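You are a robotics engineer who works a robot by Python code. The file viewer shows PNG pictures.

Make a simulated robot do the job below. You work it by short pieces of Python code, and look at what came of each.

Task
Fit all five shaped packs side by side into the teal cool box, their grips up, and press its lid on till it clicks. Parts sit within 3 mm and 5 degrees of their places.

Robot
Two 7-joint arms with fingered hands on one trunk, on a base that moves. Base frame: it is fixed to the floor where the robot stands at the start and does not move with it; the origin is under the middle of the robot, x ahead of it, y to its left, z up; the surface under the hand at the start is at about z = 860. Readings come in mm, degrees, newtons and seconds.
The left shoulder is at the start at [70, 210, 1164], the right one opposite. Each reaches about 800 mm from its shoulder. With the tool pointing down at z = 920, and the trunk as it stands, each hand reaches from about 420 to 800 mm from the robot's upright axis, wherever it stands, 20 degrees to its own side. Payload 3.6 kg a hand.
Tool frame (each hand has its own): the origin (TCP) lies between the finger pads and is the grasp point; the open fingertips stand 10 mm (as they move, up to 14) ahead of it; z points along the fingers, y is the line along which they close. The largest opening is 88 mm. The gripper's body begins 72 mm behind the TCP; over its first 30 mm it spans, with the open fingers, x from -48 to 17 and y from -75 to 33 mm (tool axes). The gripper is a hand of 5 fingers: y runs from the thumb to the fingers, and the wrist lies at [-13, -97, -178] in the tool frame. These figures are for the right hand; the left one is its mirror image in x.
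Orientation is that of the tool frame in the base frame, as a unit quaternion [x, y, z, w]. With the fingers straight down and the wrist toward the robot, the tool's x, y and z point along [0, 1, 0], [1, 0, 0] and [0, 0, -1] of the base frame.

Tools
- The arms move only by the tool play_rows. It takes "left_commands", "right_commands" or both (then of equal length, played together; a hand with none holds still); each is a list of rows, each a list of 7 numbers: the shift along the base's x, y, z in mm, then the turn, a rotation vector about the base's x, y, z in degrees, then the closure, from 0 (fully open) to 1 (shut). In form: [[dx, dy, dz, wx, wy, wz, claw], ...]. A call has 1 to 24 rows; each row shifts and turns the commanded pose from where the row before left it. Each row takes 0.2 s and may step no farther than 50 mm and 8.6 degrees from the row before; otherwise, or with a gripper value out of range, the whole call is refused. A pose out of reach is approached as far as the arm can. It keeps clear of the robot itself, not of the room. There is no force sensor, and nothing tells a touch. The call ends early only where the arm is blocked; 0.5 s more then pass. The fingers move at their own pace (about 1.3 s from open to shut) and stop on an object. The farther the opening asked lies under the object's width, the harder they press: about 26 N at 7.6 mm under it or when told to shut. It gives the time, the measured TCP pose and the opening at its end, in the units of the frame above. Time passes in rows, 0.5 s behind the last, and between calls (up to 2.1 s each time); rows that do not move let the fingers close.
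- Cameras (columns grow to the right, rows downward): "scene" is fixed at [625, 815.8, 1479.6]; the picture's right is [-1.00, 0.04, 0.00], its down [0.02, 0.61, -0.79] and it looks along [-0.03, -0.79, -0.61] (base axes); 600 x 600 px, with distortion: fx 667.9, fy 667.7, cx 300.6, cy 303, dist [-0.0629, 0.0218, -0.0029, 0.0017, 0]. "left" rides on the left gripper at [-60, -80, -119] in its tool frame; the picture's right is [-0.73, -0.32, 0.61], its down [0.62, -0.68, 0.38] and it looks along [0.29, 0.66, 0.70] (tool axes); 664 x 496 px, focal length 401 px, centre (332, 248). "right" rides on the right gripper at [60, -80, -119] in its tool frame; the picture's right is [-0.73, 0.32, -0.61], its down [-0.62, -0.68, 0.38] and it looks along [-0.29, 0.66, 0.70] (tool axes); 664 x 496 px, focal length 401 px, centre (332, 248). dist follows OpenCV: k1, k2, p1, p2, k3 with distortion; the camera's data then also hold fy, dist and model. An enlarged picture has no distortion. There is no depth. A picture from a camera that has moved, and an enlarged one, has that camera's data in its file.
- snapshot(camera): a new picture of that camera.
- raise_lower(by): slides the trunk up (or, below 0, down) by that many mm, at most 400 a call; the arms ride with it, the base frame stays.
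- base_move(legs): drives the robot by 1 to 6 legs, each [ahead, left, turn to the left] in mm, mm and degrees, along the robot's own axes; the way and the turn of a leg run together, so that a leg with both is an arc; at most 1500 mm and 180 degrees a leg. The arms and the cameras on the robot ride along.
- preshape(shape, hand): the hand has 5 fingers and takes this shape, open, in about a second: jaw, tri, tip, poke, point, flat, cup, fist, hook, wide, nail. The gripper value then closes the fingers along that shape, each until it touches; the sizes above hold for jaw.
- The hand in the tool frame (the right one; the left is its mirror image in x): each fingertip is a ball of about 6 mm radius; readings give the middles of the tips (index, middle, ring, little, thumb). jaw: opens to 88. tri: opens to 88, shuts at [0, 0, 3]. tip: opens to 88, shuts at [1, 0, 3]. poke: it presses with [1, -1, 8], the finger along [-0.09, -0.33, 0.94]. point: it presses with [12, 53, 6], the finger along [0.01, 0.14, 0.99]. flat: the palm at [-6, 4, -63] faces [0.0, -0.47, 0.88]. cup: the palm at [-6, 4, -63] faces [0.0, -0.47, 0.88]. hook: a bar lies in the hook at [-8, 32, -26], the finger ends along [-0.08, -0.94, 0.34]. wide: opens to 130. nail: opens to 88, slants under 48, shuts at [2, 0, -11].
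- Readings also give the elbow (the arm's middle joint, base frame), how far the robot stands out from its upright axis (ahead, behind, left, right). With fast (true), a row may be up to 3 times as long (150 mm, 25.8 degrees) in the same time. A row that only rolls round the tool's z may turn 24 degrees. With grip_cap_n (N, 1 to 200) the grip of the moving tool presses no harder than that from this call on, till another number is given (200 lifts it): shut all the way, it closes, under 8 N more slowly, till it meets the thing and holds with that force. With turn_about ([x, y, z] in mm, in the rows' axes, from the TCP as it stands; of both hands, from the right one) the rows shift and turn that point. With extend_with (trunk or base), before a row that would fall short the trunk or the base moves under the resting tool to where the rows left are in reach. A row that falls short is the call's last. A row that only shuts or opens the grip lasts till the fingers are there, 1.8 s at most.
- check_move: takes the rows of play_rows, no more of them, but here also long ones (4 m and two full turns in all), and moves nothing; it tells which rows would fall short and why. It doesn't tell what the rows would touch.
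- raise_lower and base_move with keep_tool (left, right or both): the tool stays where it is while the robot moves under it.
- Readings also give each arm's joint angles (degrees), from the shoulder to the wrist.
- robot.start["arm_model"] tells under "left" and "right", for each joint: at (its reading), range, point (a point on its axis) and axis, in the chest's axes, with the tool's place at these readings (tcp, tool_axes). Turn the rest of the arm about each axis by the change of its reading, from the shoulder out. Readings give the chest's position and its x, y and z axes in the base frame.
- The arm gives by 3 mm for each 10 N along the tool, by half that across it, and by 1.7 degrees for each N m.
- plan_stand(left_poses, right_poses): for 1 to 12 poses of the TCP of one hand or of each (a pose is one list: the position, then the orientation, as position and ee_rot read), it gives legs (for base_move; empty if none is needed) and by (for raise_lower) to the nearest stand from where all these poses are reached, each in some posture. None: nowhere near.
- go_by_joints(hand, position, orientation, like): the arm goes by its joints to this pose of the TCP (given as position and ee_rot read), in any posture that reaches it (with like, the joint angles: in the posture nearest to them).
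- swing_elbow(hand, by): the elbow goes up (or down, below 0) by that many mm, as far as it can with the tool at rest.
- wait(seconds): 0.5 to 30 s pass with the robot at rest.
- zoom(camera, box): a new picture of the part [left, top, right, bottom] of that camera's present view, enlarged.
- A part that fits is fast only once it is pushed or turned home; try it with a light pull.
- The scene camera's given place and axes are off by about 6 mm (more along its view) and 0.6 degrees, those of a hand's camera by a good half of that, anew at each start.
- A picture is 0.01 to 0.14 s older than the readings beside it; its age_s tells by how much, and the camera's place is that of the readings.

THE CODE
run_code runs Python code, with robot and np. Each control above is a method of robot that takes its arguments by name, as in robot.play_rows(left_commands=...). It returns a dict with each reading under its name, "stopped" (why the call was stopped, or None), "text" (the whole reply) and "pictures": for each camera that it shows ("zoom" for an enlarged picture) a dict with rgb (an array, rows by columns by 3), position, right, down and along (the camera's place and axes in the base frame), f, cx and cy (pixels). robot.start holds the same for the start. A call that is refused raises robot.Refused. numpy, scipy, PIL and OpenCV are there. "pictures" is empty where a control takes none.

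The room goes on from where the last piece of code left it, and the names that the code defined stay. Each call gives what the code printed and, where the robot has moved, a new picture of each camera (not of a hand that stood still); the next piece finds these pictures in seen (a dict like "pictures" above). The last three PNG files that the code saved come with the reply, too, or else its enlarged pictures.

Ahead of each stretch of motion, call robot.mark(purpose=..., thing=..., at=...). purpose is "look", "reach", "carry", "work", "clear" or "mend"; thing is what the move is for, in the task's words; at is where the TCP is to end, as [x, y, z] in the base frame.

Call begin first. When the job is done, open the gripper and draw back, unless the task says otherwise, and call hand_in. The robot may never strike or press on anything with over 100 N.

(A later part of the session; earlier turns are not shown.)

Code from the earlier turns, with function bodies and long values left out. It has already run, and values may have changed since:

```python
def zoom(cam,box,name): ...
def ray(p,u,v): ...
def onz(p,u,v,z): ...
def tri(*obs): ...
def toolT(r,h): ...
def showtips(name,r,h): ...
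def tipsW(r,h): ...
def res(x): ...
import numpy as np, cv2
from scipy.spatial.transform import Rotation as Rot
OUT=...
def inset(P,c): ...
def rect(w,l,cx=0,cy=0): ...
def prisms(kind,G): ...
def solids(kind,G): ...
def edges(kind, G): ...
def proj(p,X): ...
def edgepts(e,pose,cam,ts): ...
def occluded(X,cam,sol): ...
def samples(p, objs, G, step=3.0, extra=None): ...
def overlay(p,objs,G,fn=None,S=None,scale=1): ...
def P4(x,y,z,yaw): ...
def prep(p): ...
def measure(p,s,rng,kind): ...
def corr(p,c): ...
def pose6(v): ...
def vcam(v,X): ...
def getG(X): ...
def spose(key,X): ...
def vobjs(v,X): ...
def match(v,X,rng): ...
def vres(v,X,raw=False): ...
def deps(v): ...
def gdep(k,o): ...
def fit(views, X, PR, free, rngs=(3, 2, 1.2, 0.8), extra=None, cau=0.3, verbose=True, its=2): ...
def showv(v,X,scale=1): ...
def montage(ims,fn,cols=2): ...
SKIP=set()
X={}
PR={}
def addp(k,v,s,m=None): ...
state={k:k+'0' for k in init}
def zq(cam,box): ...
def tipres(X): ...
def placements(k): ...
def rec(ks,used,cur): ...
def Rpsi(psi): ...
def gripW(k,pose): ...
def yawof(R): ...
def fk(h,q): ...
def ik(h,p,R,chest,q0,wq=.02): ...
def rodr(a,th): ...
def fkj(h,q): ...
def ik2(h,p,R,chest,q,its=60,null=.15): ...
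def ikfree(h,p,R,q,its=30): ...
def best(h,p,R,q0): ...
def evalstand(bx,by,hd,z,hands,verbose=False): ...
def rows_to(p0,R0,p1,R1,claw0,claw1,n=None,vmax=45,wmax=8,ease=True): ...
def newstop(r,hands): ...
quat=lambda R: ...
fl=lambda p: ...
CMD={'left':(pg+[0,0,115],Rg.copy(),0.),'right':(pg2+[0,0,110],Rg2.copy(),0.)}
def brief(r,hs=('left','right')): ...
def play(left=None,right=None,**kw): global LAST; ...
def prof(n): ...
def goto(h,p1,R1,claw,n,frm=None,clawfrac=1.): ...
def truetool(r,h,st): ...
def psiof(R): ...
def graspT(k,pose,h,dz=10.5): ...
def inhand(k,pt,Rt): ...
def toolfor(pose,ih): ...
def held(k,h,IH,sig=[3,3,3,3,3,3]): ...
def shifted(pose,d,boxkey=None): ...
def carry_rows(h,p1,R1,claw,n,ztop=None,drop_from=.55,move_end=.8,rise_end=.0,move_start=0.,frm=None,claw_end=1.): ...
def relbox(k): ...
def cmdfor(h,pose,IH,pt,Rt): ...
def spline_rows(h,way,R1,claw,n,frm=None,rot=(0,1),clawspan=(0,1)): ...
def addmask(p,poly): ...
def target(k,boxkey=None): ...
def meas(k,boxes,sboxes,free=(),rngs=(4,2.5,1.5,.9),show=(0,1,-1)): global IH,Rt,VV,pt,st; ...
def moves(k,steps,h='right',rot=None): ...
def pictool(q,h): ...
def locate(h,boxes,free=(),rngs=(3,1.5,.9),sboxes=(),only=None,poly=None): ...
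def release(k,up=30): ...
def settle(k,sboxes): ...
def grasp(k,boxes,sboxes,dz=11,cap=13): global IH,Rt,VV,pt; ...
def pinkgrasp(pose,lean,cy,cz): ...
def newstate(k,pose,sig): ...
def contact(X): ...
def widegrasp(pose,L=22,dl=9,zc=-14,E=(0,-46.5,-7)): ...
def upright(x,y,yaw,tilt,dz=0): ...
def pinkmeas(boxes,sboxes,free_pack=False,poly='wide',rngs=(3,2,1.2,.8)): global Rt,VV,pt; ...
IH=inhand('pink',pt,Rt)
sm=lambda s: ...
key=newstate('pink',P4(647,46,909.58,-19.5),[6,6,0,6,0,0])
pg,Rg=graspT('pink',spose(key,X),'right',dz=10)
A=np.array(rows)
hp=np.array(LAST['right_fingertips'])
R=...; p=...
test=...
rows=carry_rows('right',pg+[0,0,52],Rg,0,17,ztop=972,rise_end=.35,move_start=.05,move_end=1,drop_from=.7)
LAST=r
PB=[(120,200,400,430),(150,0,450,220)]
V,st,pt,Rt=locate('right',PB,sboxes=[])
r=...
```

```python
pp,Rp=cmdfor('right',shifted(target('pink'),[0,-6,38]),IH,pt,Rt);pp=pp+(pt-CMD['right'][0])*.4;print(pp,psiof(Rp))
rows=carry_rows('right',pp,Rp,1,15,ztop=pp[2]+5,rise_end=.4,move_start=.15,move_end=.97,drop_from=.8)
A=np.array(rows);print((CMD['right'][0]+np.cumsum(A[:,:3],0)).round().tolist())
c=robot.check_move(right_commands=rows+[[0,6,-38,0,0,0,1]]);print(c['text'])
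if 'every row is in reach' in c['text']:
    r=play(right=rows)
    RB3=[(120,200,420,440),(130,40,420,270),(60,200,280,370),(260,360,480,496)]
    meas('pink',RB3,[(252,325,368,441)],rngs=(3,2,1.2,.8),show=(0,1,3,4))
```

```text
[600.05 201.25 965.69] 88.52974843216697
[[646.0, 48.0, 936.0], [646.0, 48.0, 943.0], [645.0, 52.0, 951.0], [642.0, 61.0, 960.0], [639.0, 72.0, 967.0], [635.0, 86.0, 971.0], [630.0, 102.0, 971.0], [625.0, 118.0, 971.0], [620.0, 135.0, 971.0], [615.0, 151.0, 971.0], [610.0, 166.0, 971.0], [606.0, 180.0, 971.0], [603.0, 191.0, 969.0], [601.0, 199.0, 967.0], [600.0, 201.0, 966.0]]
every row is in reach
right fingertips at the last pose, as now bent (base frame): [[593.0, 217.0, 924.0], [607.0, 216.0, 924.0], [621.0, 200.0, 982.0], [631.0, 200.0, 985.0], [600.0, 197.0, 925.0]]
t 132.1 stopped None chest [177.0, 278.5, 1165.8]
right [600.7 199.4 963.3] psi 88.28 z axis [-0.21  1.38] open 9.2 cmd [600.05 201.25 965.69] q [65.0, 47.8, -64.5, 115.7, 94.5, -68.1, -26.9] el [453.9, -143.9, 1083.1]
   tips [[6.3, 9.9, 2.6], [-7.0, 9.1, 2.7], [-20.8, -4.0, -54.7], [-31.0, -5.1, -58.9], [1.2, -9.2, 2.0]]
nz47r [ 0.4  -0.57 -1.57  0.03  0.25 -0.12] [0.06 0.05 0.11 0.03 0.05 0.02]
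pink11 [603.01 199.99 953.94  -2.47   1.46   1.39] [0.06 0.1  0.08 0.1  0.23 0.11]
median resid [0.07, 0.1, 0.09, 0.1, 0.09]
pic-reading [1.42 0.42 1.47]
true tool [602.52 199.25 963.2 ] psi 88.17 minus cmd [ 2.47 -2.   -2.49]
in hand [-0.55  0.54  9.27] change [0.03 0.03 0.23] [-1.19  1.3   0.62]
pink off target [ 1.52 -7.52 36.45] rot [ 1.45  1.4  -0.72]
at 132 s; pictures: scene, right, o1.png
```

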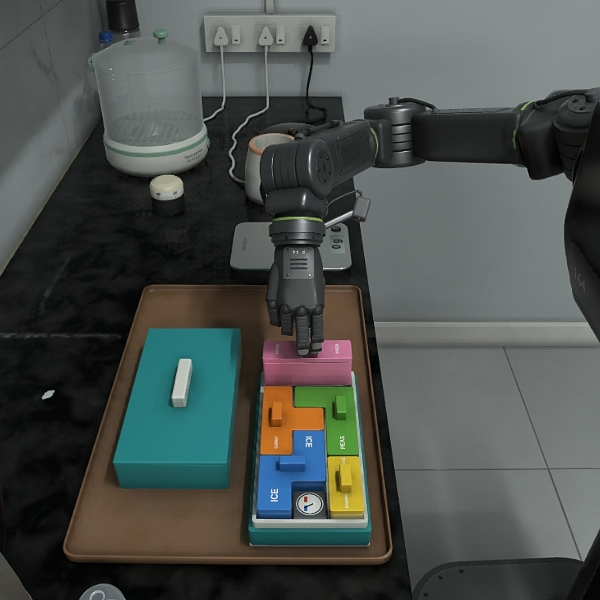

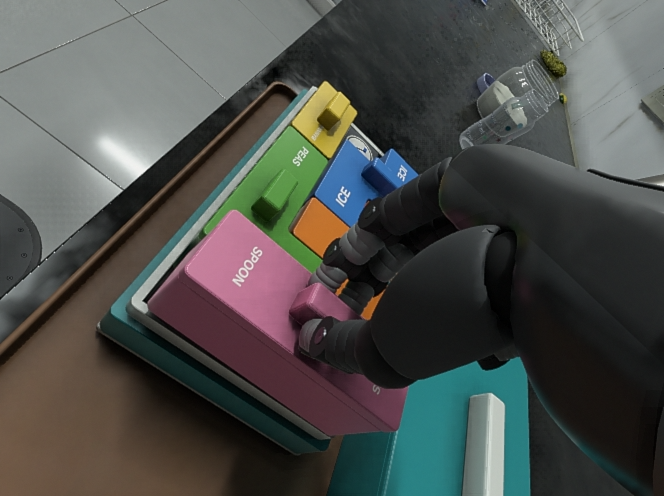

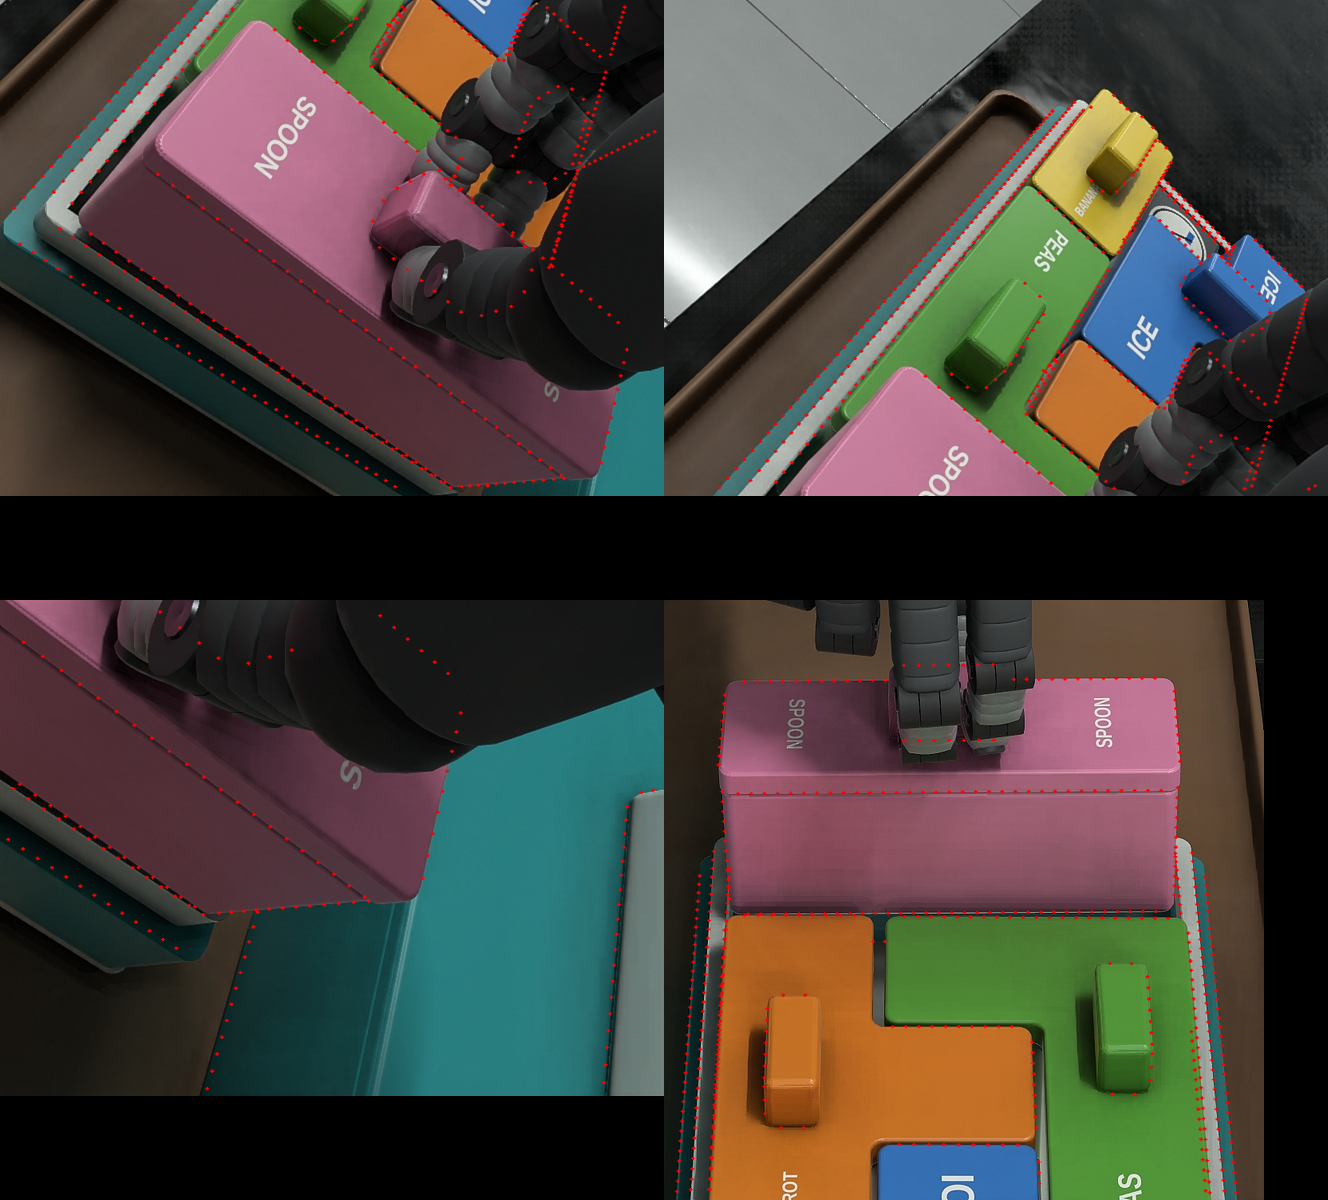

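```python
r=play(right=moves('pink',[([0,-.2,34],4)]))
meas('pink',RB3,[(252,325,368,441)],rngs=(2.5,1.5,.8),show=(0,4))
```

```text
t 133.3 stopped None chest [177.0, 278.6, 1165.8]
right [599.3 207.6 961.4] psi 89.08 z axis [ 0.91 -0.24] open 9.2 cmd [598.53 208.84 963.24] q [65.8, 46.2, -65.5, 116.4, 92.1, -68.8, -25.3] el [459.1, -134.9, 1080.6]
   tips [[6.3, 9.9, 2.6], [-7.0, 9.1, 2.7], [-20.8, -4.0, -54.7], [-31.0, -5.1, -58.9], [1.2, -9.2, 2.0]]
nz48r [ 0.01 -0.76 -1.5  -0.1   0.1   0.02] [0.06 0.05 0.11 0.03 0.05 0.02]
pink12 [601.39 207.56 952.33  -1.57  -0.1    0.37] [0.06 0.11 0.09 0.1  0.27 0.12]
median resid [0.11, 0.1, 0.09, 0.19, 0.09]
pic-reading [1.36 0.38 1.53]
true tool [600.67 207.22 961.43] psi 88.99 minus cmd [ 2.14 -1.62 -1.81]
in hand [-0.57  0.4   9.11] change [-0.03 -0.14 -0.16] [-0.13  0.23 -0.09]
pink off target [-0.34 -0.01 34.84] rot [-0.1   0.37  0.18]
at 133 s; pictures: scene, right, o1.png
```

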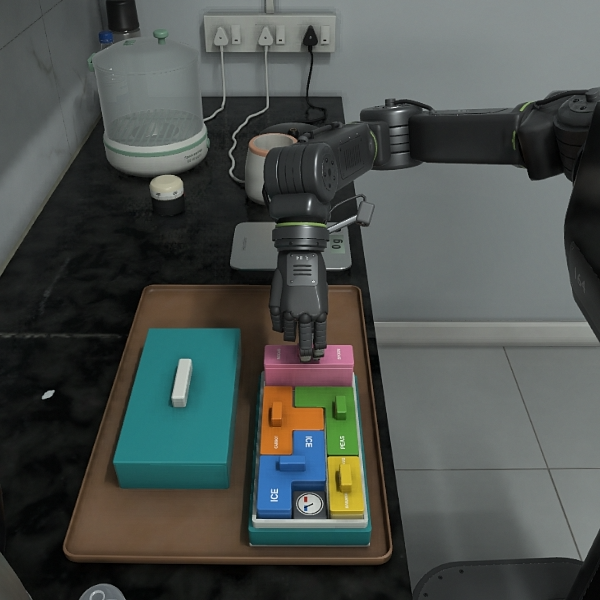

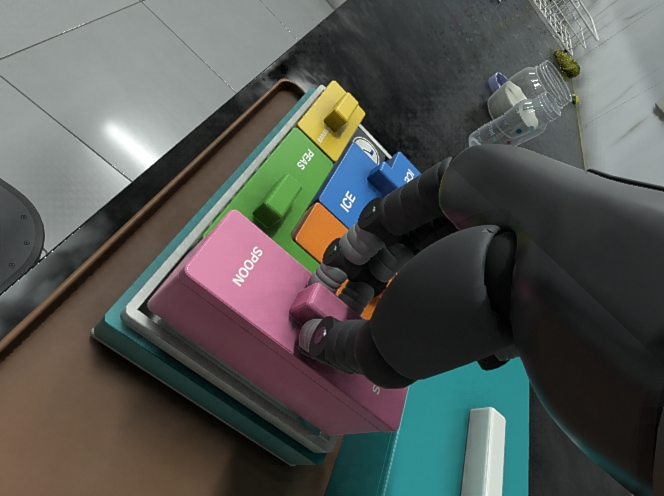

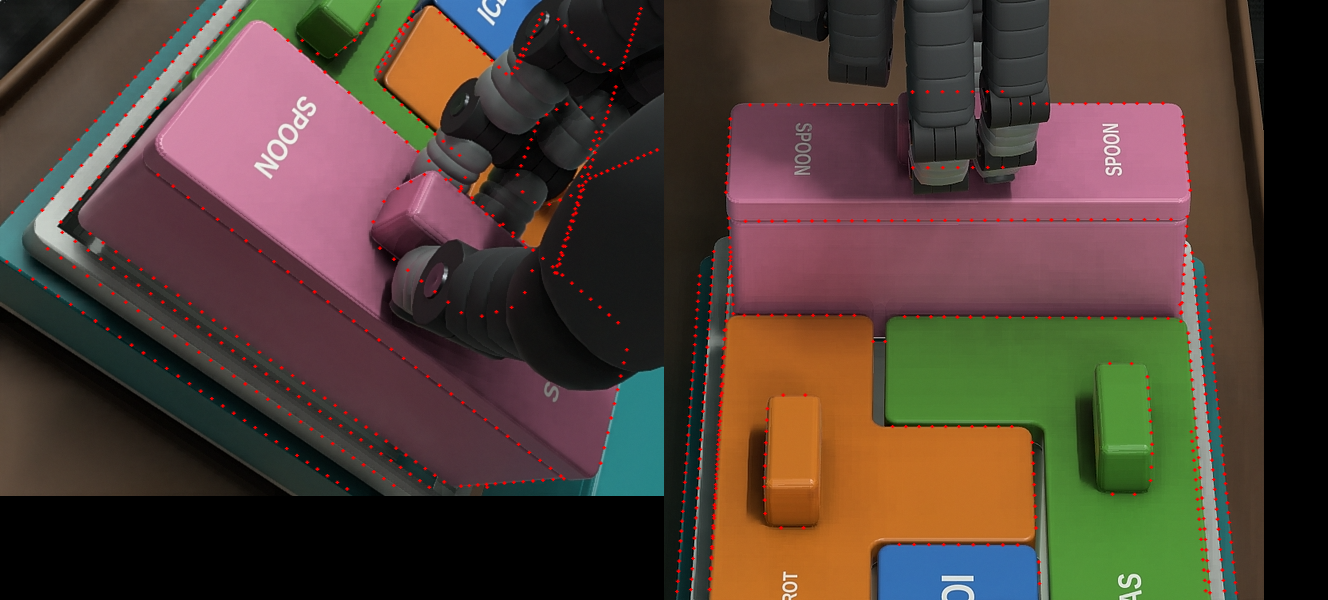

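```python
r=play(right=moves('pink',[([0,-.1,24],3)]))
meas('pink',RB3,[(252,325,368,441)],rngs=(2.5,1.5,.8),show=(0,4))
d,w=relbox('pink')
if d[2]<26 and np.abs(w).max()<1.5 and np.abs(d[:2]).max()<1.3:
    r=play(right=moves('pink',[([0,-.1,-.7],5)]))
    meas('pink',RB3,[(252,335,368,451)],rngs=(2.5,1.5,.8),show=(0,4))
```

```text
t 134.2 stopped None chest [177.1, 278.5, 1165.8]
right [598.9 209.5 952.5] psi 88.97 z axis [ 1.26 -0.24] open 9.3 cmd [598.8  208.73 952.4 ] q [64.7, 46.1, -66.2, 116.5, 90.5, -67.8, -25.6] el [459.6, -138.2, 1078.6]
   tips [[6.3, 9.9, 2.6], [-7.0, 9.1, 2.7], [-20.8, -4.0, -54.7], [-31.0, -5.1, -58.9], [1.2, -9.2, 2.0]]
nz49r [ 0.36 -1.07 -1.3   0.04  0.14  0.02] [0.05 0.04 0.1  0.03 0.05 0.02]
pink13 [601.53 208.35 942.16  -1.69   0.02  -0.19] [0.06 0.1  0.08 0.1  0.24 0.12]
median resid [0.06, 0.08, 0.06, 0.06, 0.09]
pic-reading [ 1.54 -0.42  0.04]
true tool [600.81 208.01 951.25] psi 88.98 minus cmd [ 2.   -0.72 -1.15]
in hand [-0.52  0.41  9.1 ] change [ 0.05  0.   -0.01] [-0.17 -0.18  0.11]
pink off target [-0.22  0.78 24.67] rot [ 0.02 -0.19  0.06]
pink off target [-0.22  0.78 24.67] rot [ 0.02 -0.19  0.06]
t 135.6 stopped None chest [176.7, 278.5, 1165.9]
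right [599.5 205.9 926.9] psi 89.08 z axis [ 1.37 -0.24] open 9.2 cmd [599.03 207.85 927.03] q [61.8, 46.4, -67.4, 115.7, 88.3, -65.6, -27.6] el [452.4, -135.2, 1066.7]
   tips [[6.3, 9.9, 2.6], [-8.6, 9.8, 2.7], [-20.8, -4.0, -54.7], [-31.0, -5.1, -58.9], [1.2, -9.2, 2.0]]
nz50r [ 0.5  -0.91 -0.21 -0.02  0.07 -0.13] [0.04 0.05 0.1  0.03 0.06 0.02]
pink14 [601.67 206.42 917.58  -1.91   0.49   0.09] [0.06 0.12 0.1  0.11 0.49 0.14]
median resid [0.07, 0.07, 0.05, 0.18, 0.08]
pic-reading [ 0.76  1.08 -0.12]
true tool [600.77 206.07 926.57] psi 88.98 minus cmd [ 1.74 -1.78 -0.47]
in hand [-0.69  0.43  9.  ] change [-0.17  0.02 -0.1 ] [-0.49  0.37  0.22]
pink off target [-0.02 -1.14  0.1 ] rot [ 0.49  0.1  -0.16]
at 136 s; pictures: scene, right, o1.png
```

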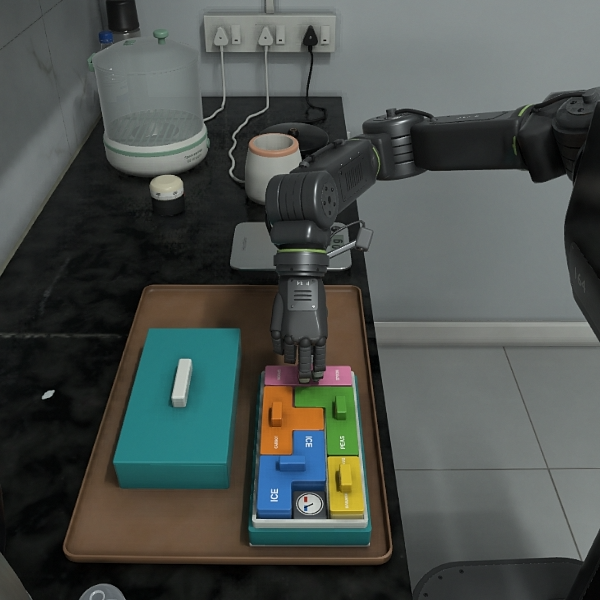

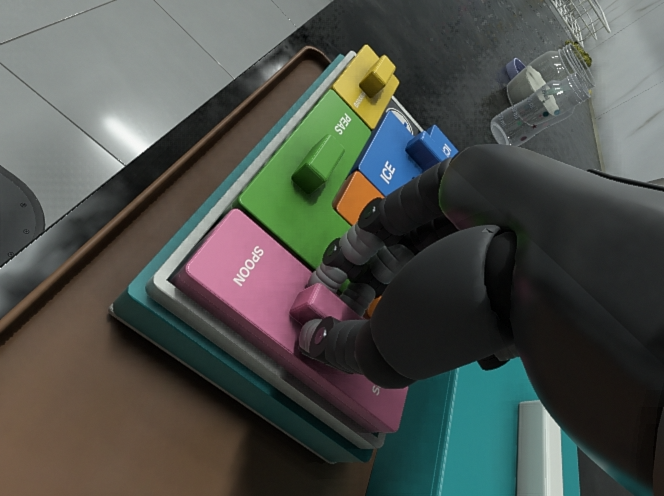

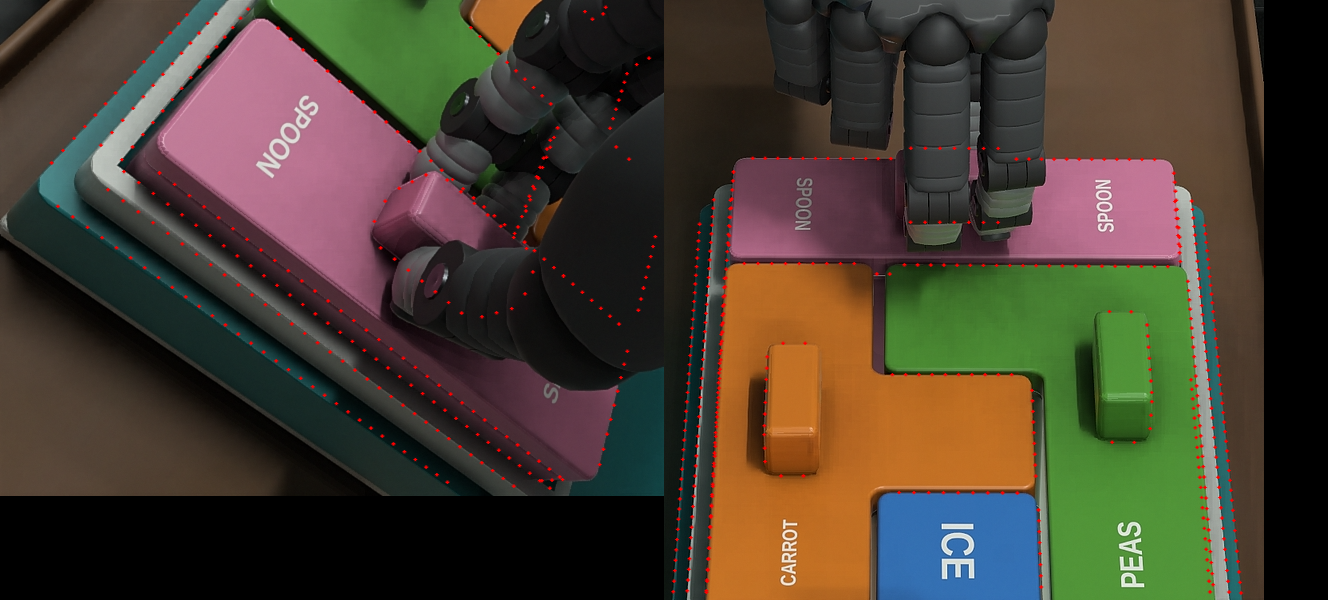

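```python
pg,Rg=graspT('lid',spose('lid0',X),'right',dz=10)
p0,R0,_=CMD['right'];frm=(p0+[0,0,30],R0,.65)
rows=carry_rows('right',pg+[0,0,28],Rg,.6,16,ztop=962,rise_end=.2,move_end=.97,drop_from=.7,frm=frm)
A=np.array(rows);print(np.linalg.norm(A[:,:3],axis=1).max(),np.linalg.norm(A[:,3:6],axis=1).max())
bp=spose('box0',X)
c=robot.check_move(right_commands=[[0,0,30,0,0,0,.65]]+rows+[[0,0,-28,0,0,0,1],[0,0,78,0,0,0,1],[*(bp[1]-pg)[:2],0,0,0,0,1],[0,0,-60,0,0,0,1]]);print(c['text'])
if 'every row is in reach' in c['text']:
    release('pink spoon pack')
    robot.mark(purpose='reach',thing='lid of the cool box',at=fl(pg))
    r=play(right=rows)
```

```text
13.550038958593232 7.850335003939642
every row is in reach
right fingertips at the last pose, as now bent (base frame): [[615.0, 304.0, 934.0], [614.0, 289.0, 934.0], [600.0, 276.0, 992.0], [599.0, 266.0, 996.0], [595.0, 298.0, 935.0]]
t 137.8 stopped None chest [177.0, 278.6, 1165.8]
right [597.8 206.7 954.9] psi 88.85 z axis [ 1.37 -0.47] open 30.7 cmd [599.03 207.85 957.03] q [64.6, 46.4, -65.5, 116.8, 90.7, -68.4, -25.6] el [458.6, -137.7, 1077.9]
   tips [[6.6, 21.8, 2.2], [-7.3, 21.3, 3.3], [-21.0, -6.2, -46.1], [-30.3, -6.6, -51.3], [1.5, -23.0, 2.4]]
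t 141.5 stopped None chest [176.0, 278.0, 1166.3]
right [755.6 217.7 947.7] psi -1.62 z axis [-0.17 -0.32] open 34.9 cmd [754.78 217.92 948.23] q [87.0, 28.4, -93.3, 97.6, 50.8, -75.3, 77.1] el [528.1, -53.7, 1148.9]
   tips [[7.6, 22.3, 4.7], [-7.5, 23.3, 3.2], [-21.0, -6.2, -46.1], [-30.3, -6.6, -51.3], [0.1, -25.1, 1.5]]
at 142 s; pictures: scene, right
```

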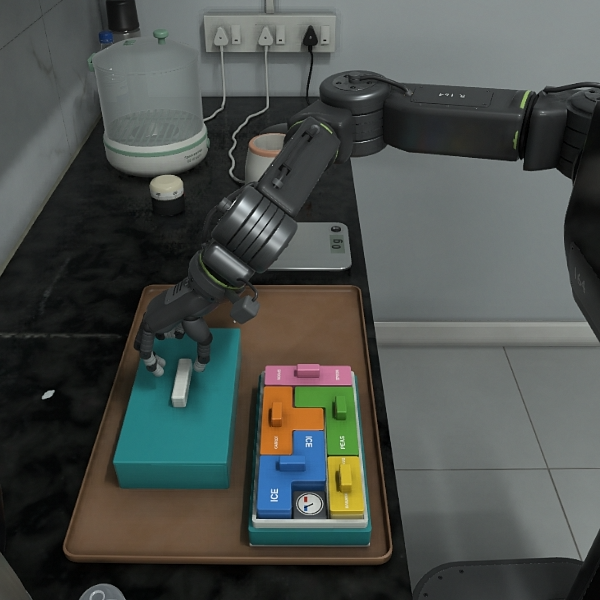

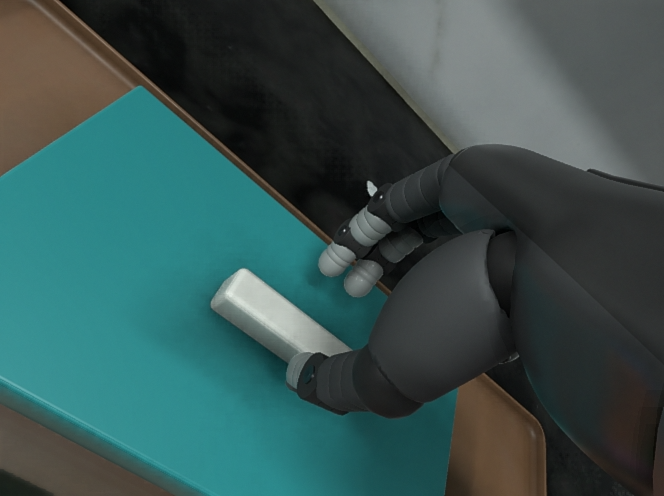

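```python
keys=[]
for k in OUT:
    key=newstate(k,spose(state[k],X),[2,2,1,2,0,0]);X[key][4:]=0;X[key][2]=target(k)[1][2];keys.append(key)
kb=newstate('box',spose(state['box'],X),[2,2,0,2,0,0])
Vs=[dict(p=zq('scene',b),cam='s',objs=dict(state)) for b in[(250,355,365,470),(240,430,380,560),(245,400,345,500),(285,400,385,500)]]
SD=fit(Vs,X,PR,keys+[kb],rngs=(2,1.2,.8),verbose=False)
print(X[kb],spose('box0',X)[1],X['box0'][3])
for k in OUT: relbox(k)
LB_=[(0,60,330,330),(180,220,400,400),(0,300,280,496),(330,340,560,496)]
V,st,pt,Rt=locate('right',LB_,sboxes=[(100,390,250,500)])
montage([showv(v,X) for v in [Vs[0],Vs[1],V[0],V[-1]]],'o1.png')
```

```text
[604.45 297.5  904.34  -1.71   0.     0.  ] [604.48 297.55 904.34] -1.753398568634301
green off target [-0.97 -0.01 -0.08] rot [ 0.    0.   -0.24]
orange off target [ 0.45 -1.25 -1.16] rot [0.   0.   0.04]
blue off target [0.07 0.18 1.33] rot [ 0.    0.   -0.26]
pink off target [-0.2  -2.24 -0.92] rot [ 0.    0.   -0.01]
yellow off target [-0.62  0.51  0.22] rot [0.   0.   0.39]
nz51r [-0.98  0.87  0.22 -0.03 -0.08 -0.03] [0.1  0.07 0.11 0.05 0.08 0.08]
median resid [0.01, 0.03, 0.8, 0.09, 0.15]
pic-reading [ 0.38 -0.82 -0.83]
true tool [755.01 217.74 947.09] psi -1.69 minus cmd [ 0.22 -0.17 -1.13]
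at 142 s; pictures: o1.png
```

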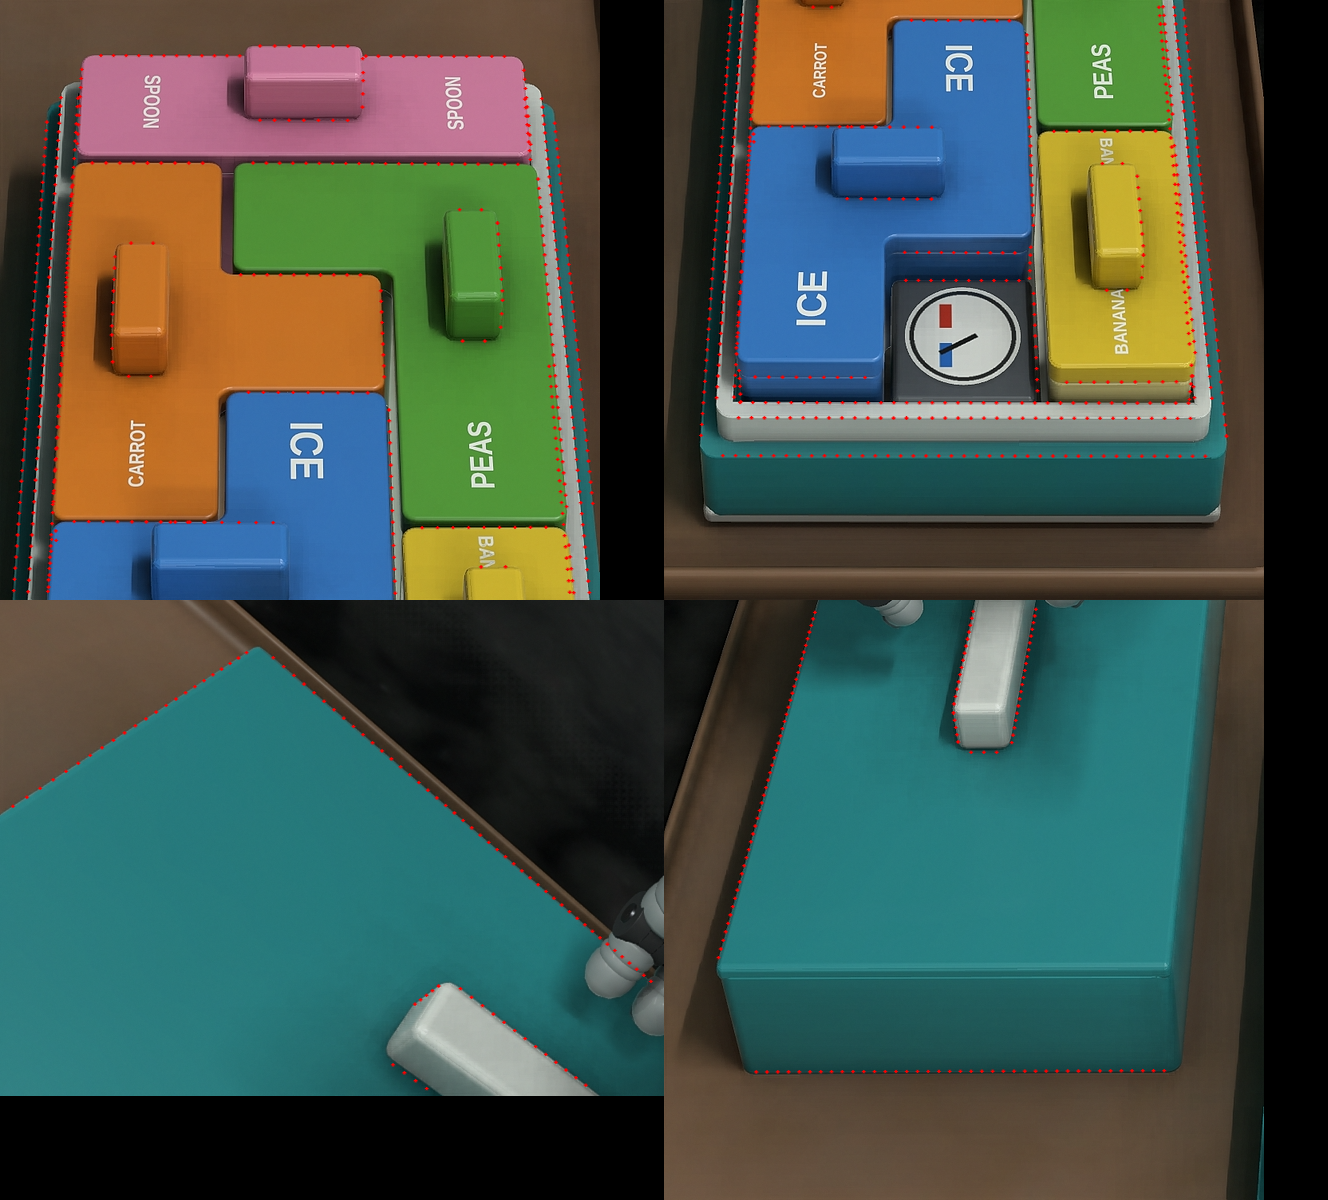

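```python
for k in OUT: X[state[k]][2]=target(k)[1][2];PR[state[k]][1][2]=0
fit(Vs,X,PR,keys,rngs=(1.5,.8),verbose=False)
for k in OUT: relbox(k)
grasp('lid',LB_,[(100,390,250,500),(120,310,260,420)],dz=10.6,cap=11)
if 9<LAST['right_opening']<15:
    robot.mark(purpose='carry',thing='lid of the cool box',at=fl(bp[1]+[0,0,44]))
    r=play(right=goto('right',CMD['right'][0]+[0,0,12],CMD['right'][1],1,4))
    meas('lid',LB_,[(100,385,250,500),(120,305,260,420)],rngs=(4,2.5,1.5,.9),show=(0,2,4,5))
```

```text
green off target [-0.96  0.07  0.  ] rot [ 0.    0.   -0.24]
orange off target [ 0.43 -0.09  0.  ] rot [0.   0.   0.11]
blue off target [ 0.08 -0.98  0.  ] rot [ 0.    0.   -0.33]
pink off target [-0.15 -1.23  0.  ] rot [ 0.    0.   -0.02]
yellow off target [-0.65  0.33  0.  ] rot [0.   0.   0.38]
t 144.7 stopped None chest [176.0, 278.0, 1166.7]
right [754.9 218.2 921.4] psi -1.14 z axis [0.25 0.24] open 10.7 cmd [755.26 218.07 921.96] q [87.4, 28.2, -98.8, 97.4, 49.1, -70.4, 80.6] el [527.2, -50.6, 1150.7]
   tips [[7.9, 10.0, 4.5], [-8.0, 9.1, 2.5], [-21.0, -5.7, -51.7], [-29.7, -6.2, -55.9], [-0.6, -15.4, 1.7]]
nz52r [-1.43 -0.17 -0.58 -0.11  0.15  0.02] [0.16 0.48 0.42 0.09 0.1  0.11]
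lid1 [753.04 217.86 910.11  -1.24  -0.03  -0.25] [0.12 0.48 0.43 0.06 0.08 0.11]
median resid [0.11, 0.34, 0.85, 0.05, 0.09, 0.08]
pic-reading [ 0.94 -0.44 -0.1 ]
true tool [754.41 217.59 920.73] psi -1.22 minus cmd [-0.85 -0.48 -1.23]
was [754.78 217.92 910.23] -1.4012442809520091
in hand [ 0.21 -1.39 10.61]
t 146.0 stopped None chest [176.2, 277.9, 1166.7]
right [755.3 217.6 932. ] psi -1.14 z axis [0.25 0.24] open 10.7 cmd [755.26 218.07 933.96] q [88.4, 28.5, -98.0, 97.9, 50.2, -71.3, 79.9] el [525.8, -55.3, 1154.5]
   tips [[7.9, 10.0, 4.5], [-8.0, 9.1, 2.5], [-20.9, -4.0, -55.0], [-31.1, -4.8, -58.9], [-0.6, -15.4, 1.7]]
nz53r [-1.77  0.49 -1.13  0.03 -0.    0.03] [0.15 0.47 0.41 0.08 0.1  0.09]
lid2 [753.09 217.6  921.19  -0.29  -1.45   0.22] [0.12 0.47 0.41 0.05 0.08 0.11]
median resid [0.02, 0.03, None, 0.05, 0.1, 0.07]
pic-reading [ 1.24 -0.46  1.1 ]
true tool [754.77 217.63 931.97] psi -1.14 minus cmd [-0.49 -0.44 -1.99]
in hand [-0.11 -1.73 10.78] change [-0.32 -0.34  0.16] [ 0.67 -1.47 -0.87]
at 146 s; pictures: scene, right, o1.png
```

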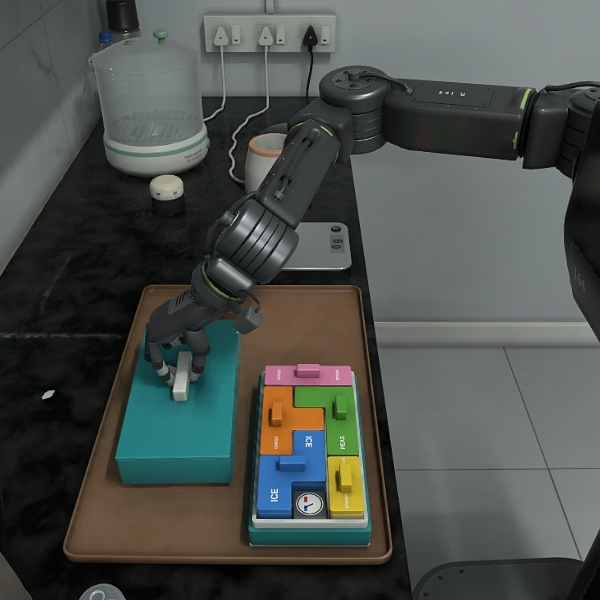

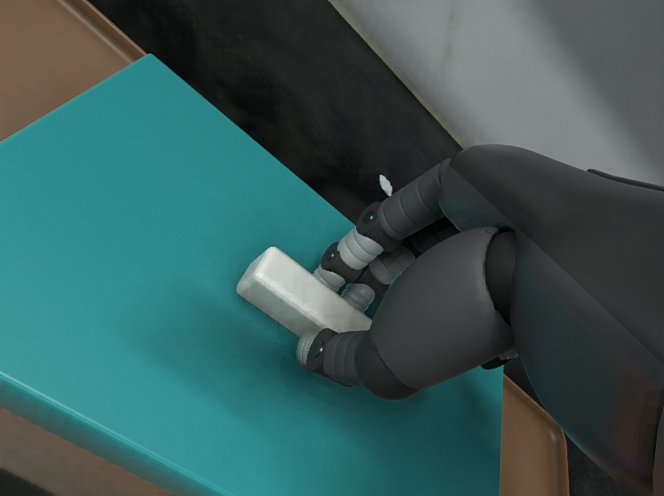

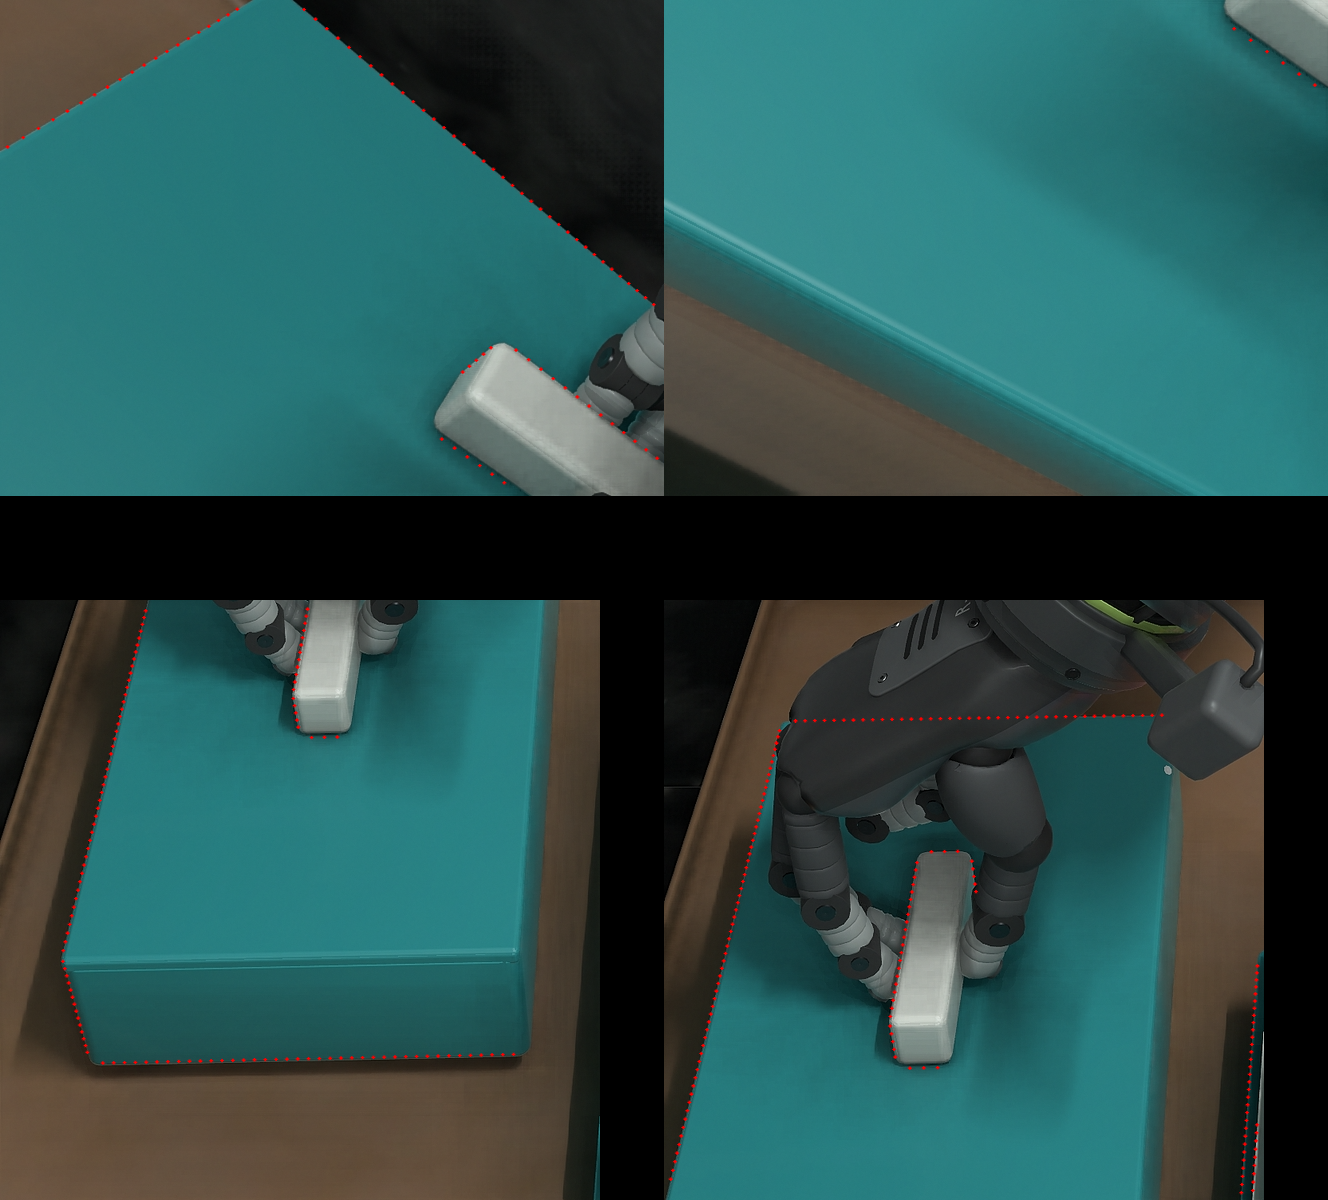

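```python
SKIP.add(('lid','handle','b'))
_target=target
def target(k,boxkey=None):
    if k!='lid': return _target(k,boxkey)
    G=getG(X);Rb,tb=spose(boxkey or state['box'],X);return Rb,tb+[0,0,G['lh']-G['rh']]
print(target('lid')[1])
pp,Rp=cmdfor('right',shifted(target('lid'),[0,0,31]),IH,pt,Rt);print(pp,psiof(Rp))
rows=carry_rows('right',pp,Rp,1,21,ztop=CMD['right'][0][2]+69,rise_end=.33,move_start=.27,move_end=.82,drop_from=.78)
A=np.array(rows);print((CMD['right'][0]+np.cumsum(A[:,:3],0)).round().tolist())
c=robot.check_move(right_commands=rows+[[0,0,-45,0,0,0,1]]);print(c['text'])
if 'every row is in reach' in c['text']:
    r=play(right=rows)
    LB2=[(0,30,330,300),(180,220,400,400),(0,300,280,496),(420,340,640,496)]
    SB2=[(235,440,385,570),(235,330,385,480)]
    meas('lid',LB2,SB2,rngs=(4,2.5,1.5,.9),show=(0,2,3,4,5));relbox('lid')
```

```text
[604.45 297.5  938.13]
[606.58 297.66 981.91] -2.5351667029435845
[[755.0, 218.0, 940.0], [755.0, 218.0, 950.0], [755.0, 218.0, 962.0], [755.0, 218.0, 976.0], [755.0, 218.0, 988.0], [754.0, 219.0, 998.0], [746.0, 223.0, 1003.0], [735.0, 229.0, 1003.0], [721.0, 236.0, 1003.0], [706.0, 245.0, 1003.0], [689.0, 254.0, 1003.0], [671.0, 263.0, 1003.0], [654.0, 272.0, 1003.0], [639.0, 280.0, 1003.0], [625.0, 288.0, 1003.0], [615.0, 293.0, 1003.0], [608.0, 297.0, 1001.0], [607.0, 298.0, 997.0], [607.0, 298.0, 991.0], [607.0, 298.0, 985.0], [607.0, 298.0, 982.0]]
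every row is in reach
right fingertips at the last pose, as now bent (base frame): [[616.0, 304.0, 932.0], [615.0, 289.0, 933.0], [601.0, 275.0, 990.0], [600.0, 265.0, 994.0], [592.0, 298.0, 934.0]]
t 150.7 stopped None chest [177.0, 279.6, 1163.8]
right [606.8 296.5 979.6] psi -2.76 z axis [0.2  1.62] open 9.1 cmd [606.58 297.66 981.91] q [120.4, 11.6, -118.2, 122.6, 67.2, -69.6, 119.9] el [517.1, 31.8, 1306.9]
   tips [[8.2, 7.2, 3.6], [-7.2, 9.3, 3.4], [-22.3, -4.2, -54.7], [-30.2, -4.0, -59.3], [0.9, -13.9, 1.2]]
nz54r [ 0.61 -0.14  0.3  -0.11 -0.55  0.13] [0.14 0.27 0.26 0.08 0.08 0.09]
lid3 [603.49 298.67 970.15  -0.23   1.74   1.81] [0.06 0.27 0.23 0.04 0.08 0.13]
median resid [0.23, 0.05, 0.34, 0.09, 0.19, 0.04]
pic-reading [-0.84  0.81  0.62]
true tool [606.57 297.17 980.52] psi -2.50 minus cmd [-0.   -0.49 -1.39]
in hand [ 1.07 -3.25 10.37] change [ 1.18 -1.52 -0.4 ] [ 2.    1.76 -1.33]
lid off target [-1.    1.14 32.01] rot [1.76 1.79 1.48]
at 151 s; pictures: scene, right, o1.png
```

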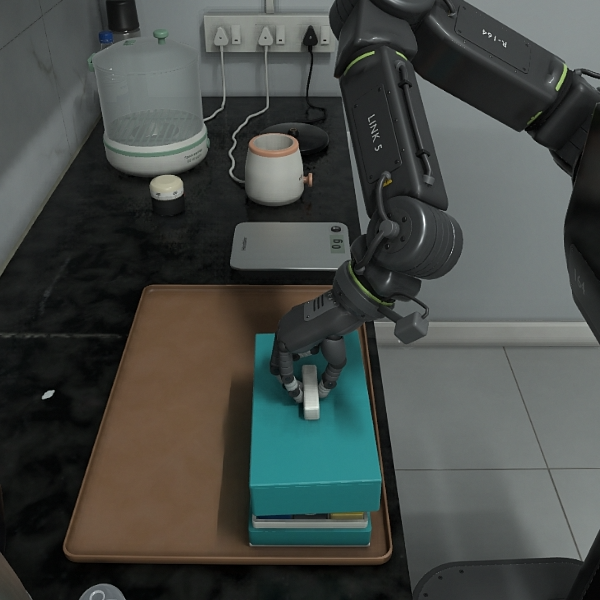

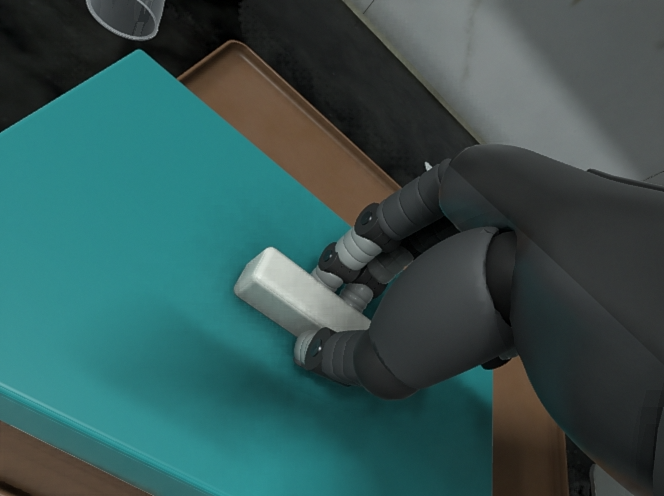

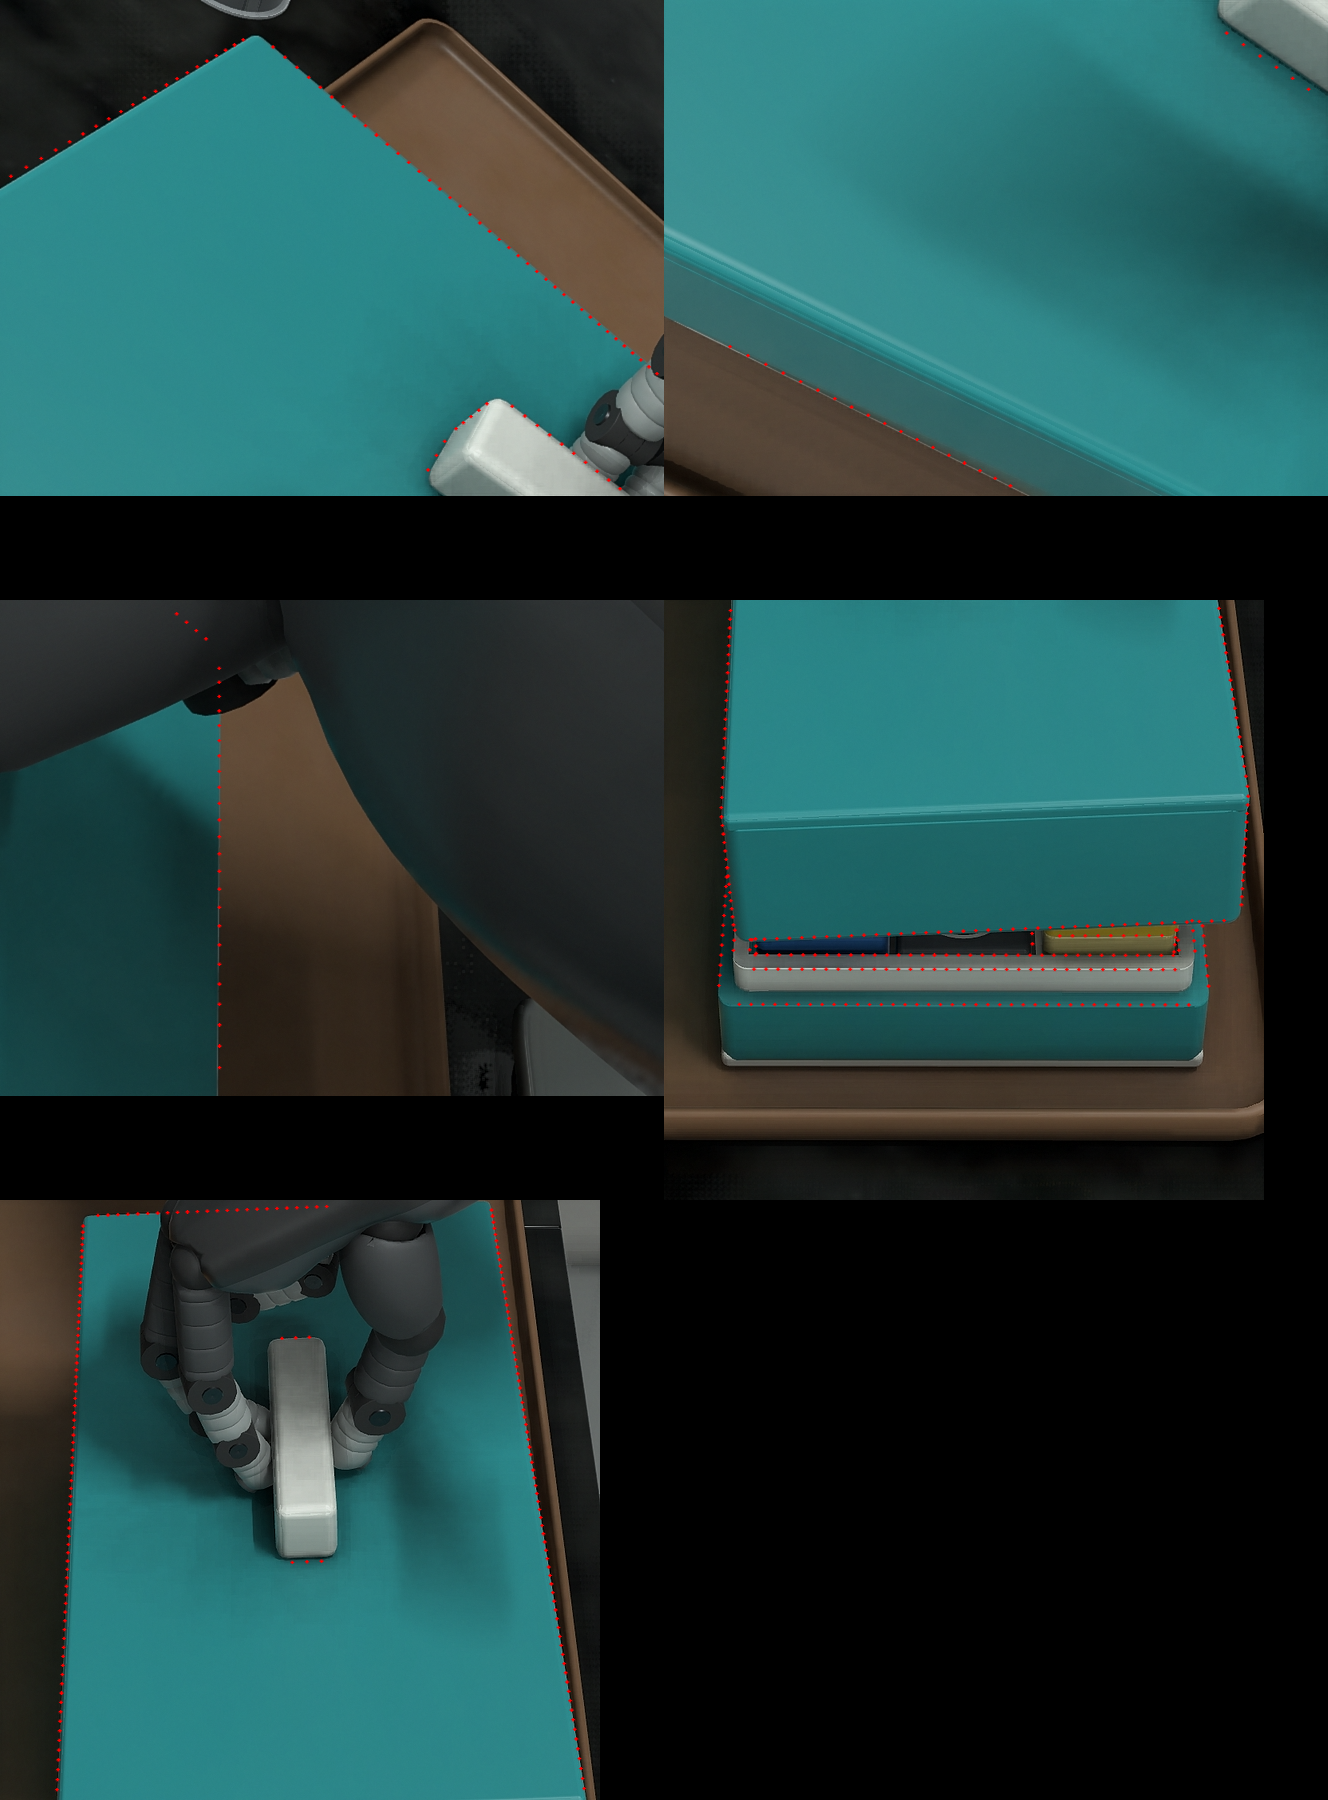

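```python
def edgeres(V,obj='lid'):
    for i,v in enumerate(V):
        r=vres(v,X,True);k=0;o=[]
        for m in v['M']:
            n=len(m['ts'])
            if m['obj']==obj: o.append((m['id'],n,round(float(np.median(r[k:k+n])),2)))
            k+=n
        print(i,v['cam'],o)
key=state['lid'];nzk=st['r']['nz'];X[nzk][:]=0
SD=fit(VV,X,PR,[key,nzk],rngs=(3,2,1.5,1.2),its=3,cau=.5);print(X[key],SD[key],X[nzk]);edgeres(VV);relbox('lid')
Xs={k:v.copy() for k,v in X.items()}
SD=fit(VV[4:],Xs,PR,[key],rngs=(1.5,1.2),its=3);print('scene only',Xs[key],SD[key])
Xh={k:v.copy() for k,v in X.items()};Xh[nzk][:]=0
SD=fit(VV[:4],Xh,PR,[key],rngs=(3,1.5,1.2),its=3);print('hand only',Xh[key],SD[key])
montage([zq('scene',(240,470,300,550))['rgb'],zq('scene',(335,470,395,550))['rgb']],'o1.png')
```

```text
rng 3 n 526 median|r| 0.124 step 0.05
rng 2 n 539 median|r| 0.139 step 0.01
rng 1.5 n 539 median|r| 0.132 step 0.00
rng 1.2 n 537 median|r| 0.130 step 0.00
[603.49 298.78 970.19  -0.23   1.74   1.7 ] [0.06 0.25 0.23 0.04 0.07 0.12] [ 0.52  0.03  0.44 -0.08 -0.66  0.14]
0 r [(('body', 't', 1), 37, -0.18), (('body', 't', 2), 21, 0.38), (('handle', 't', 1), 4, -0.08), (('handle', 'v', 1), 5, 0.13)]
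1 r [(('handle', 't', 1), 4, -0.07), (('handle', 'v', 1), 5, 0.07)]
2 r []
3 r [(('body', 't', 0), 19, 0.08)]
4 s [(('body', 't', 1), 22, 0.12), (('body', 'v', 1), 14, -0.13), (('body', 'b', 2), 38, -0.48), (('body', 'v', 2), 14, 0.04), (('body', 't', 3), 20, -0.02)]
5 s [(('body', 't', 0), 7, 0.01), (('body', 't', 1), 73, 0.12), (('body', 't', 3), 75, -0.03), (('handle', 't', 0), 3, -0.0)]
lid off target [-1.01  1.25 32.06] rot [1.76 1.68 1.48]
rng 1.5 n 423 median|r| 0.073 step 0.00
rng 1.2 n 423 median|r| 0.075 step 0.00
scene only [603.4  298.49 969.85  -0.23   1.68   1.7 ] [0.07 0.28 0.25 0.04 0.11 0.2 ]
rng 3 n 113 median|r| 0.031 step 0.00
rng 1.5 n 111 median|r| 0.033 step 0.00
rng 1.2 n 111 median|r| 0.033 step 0.00
hand only [603.65 298.64 969.18  -0.16   1.67   1.91] [0.16 0.06 0.12 0.14 0.05 0.13]
at 151 s; pictures: o1.png
```

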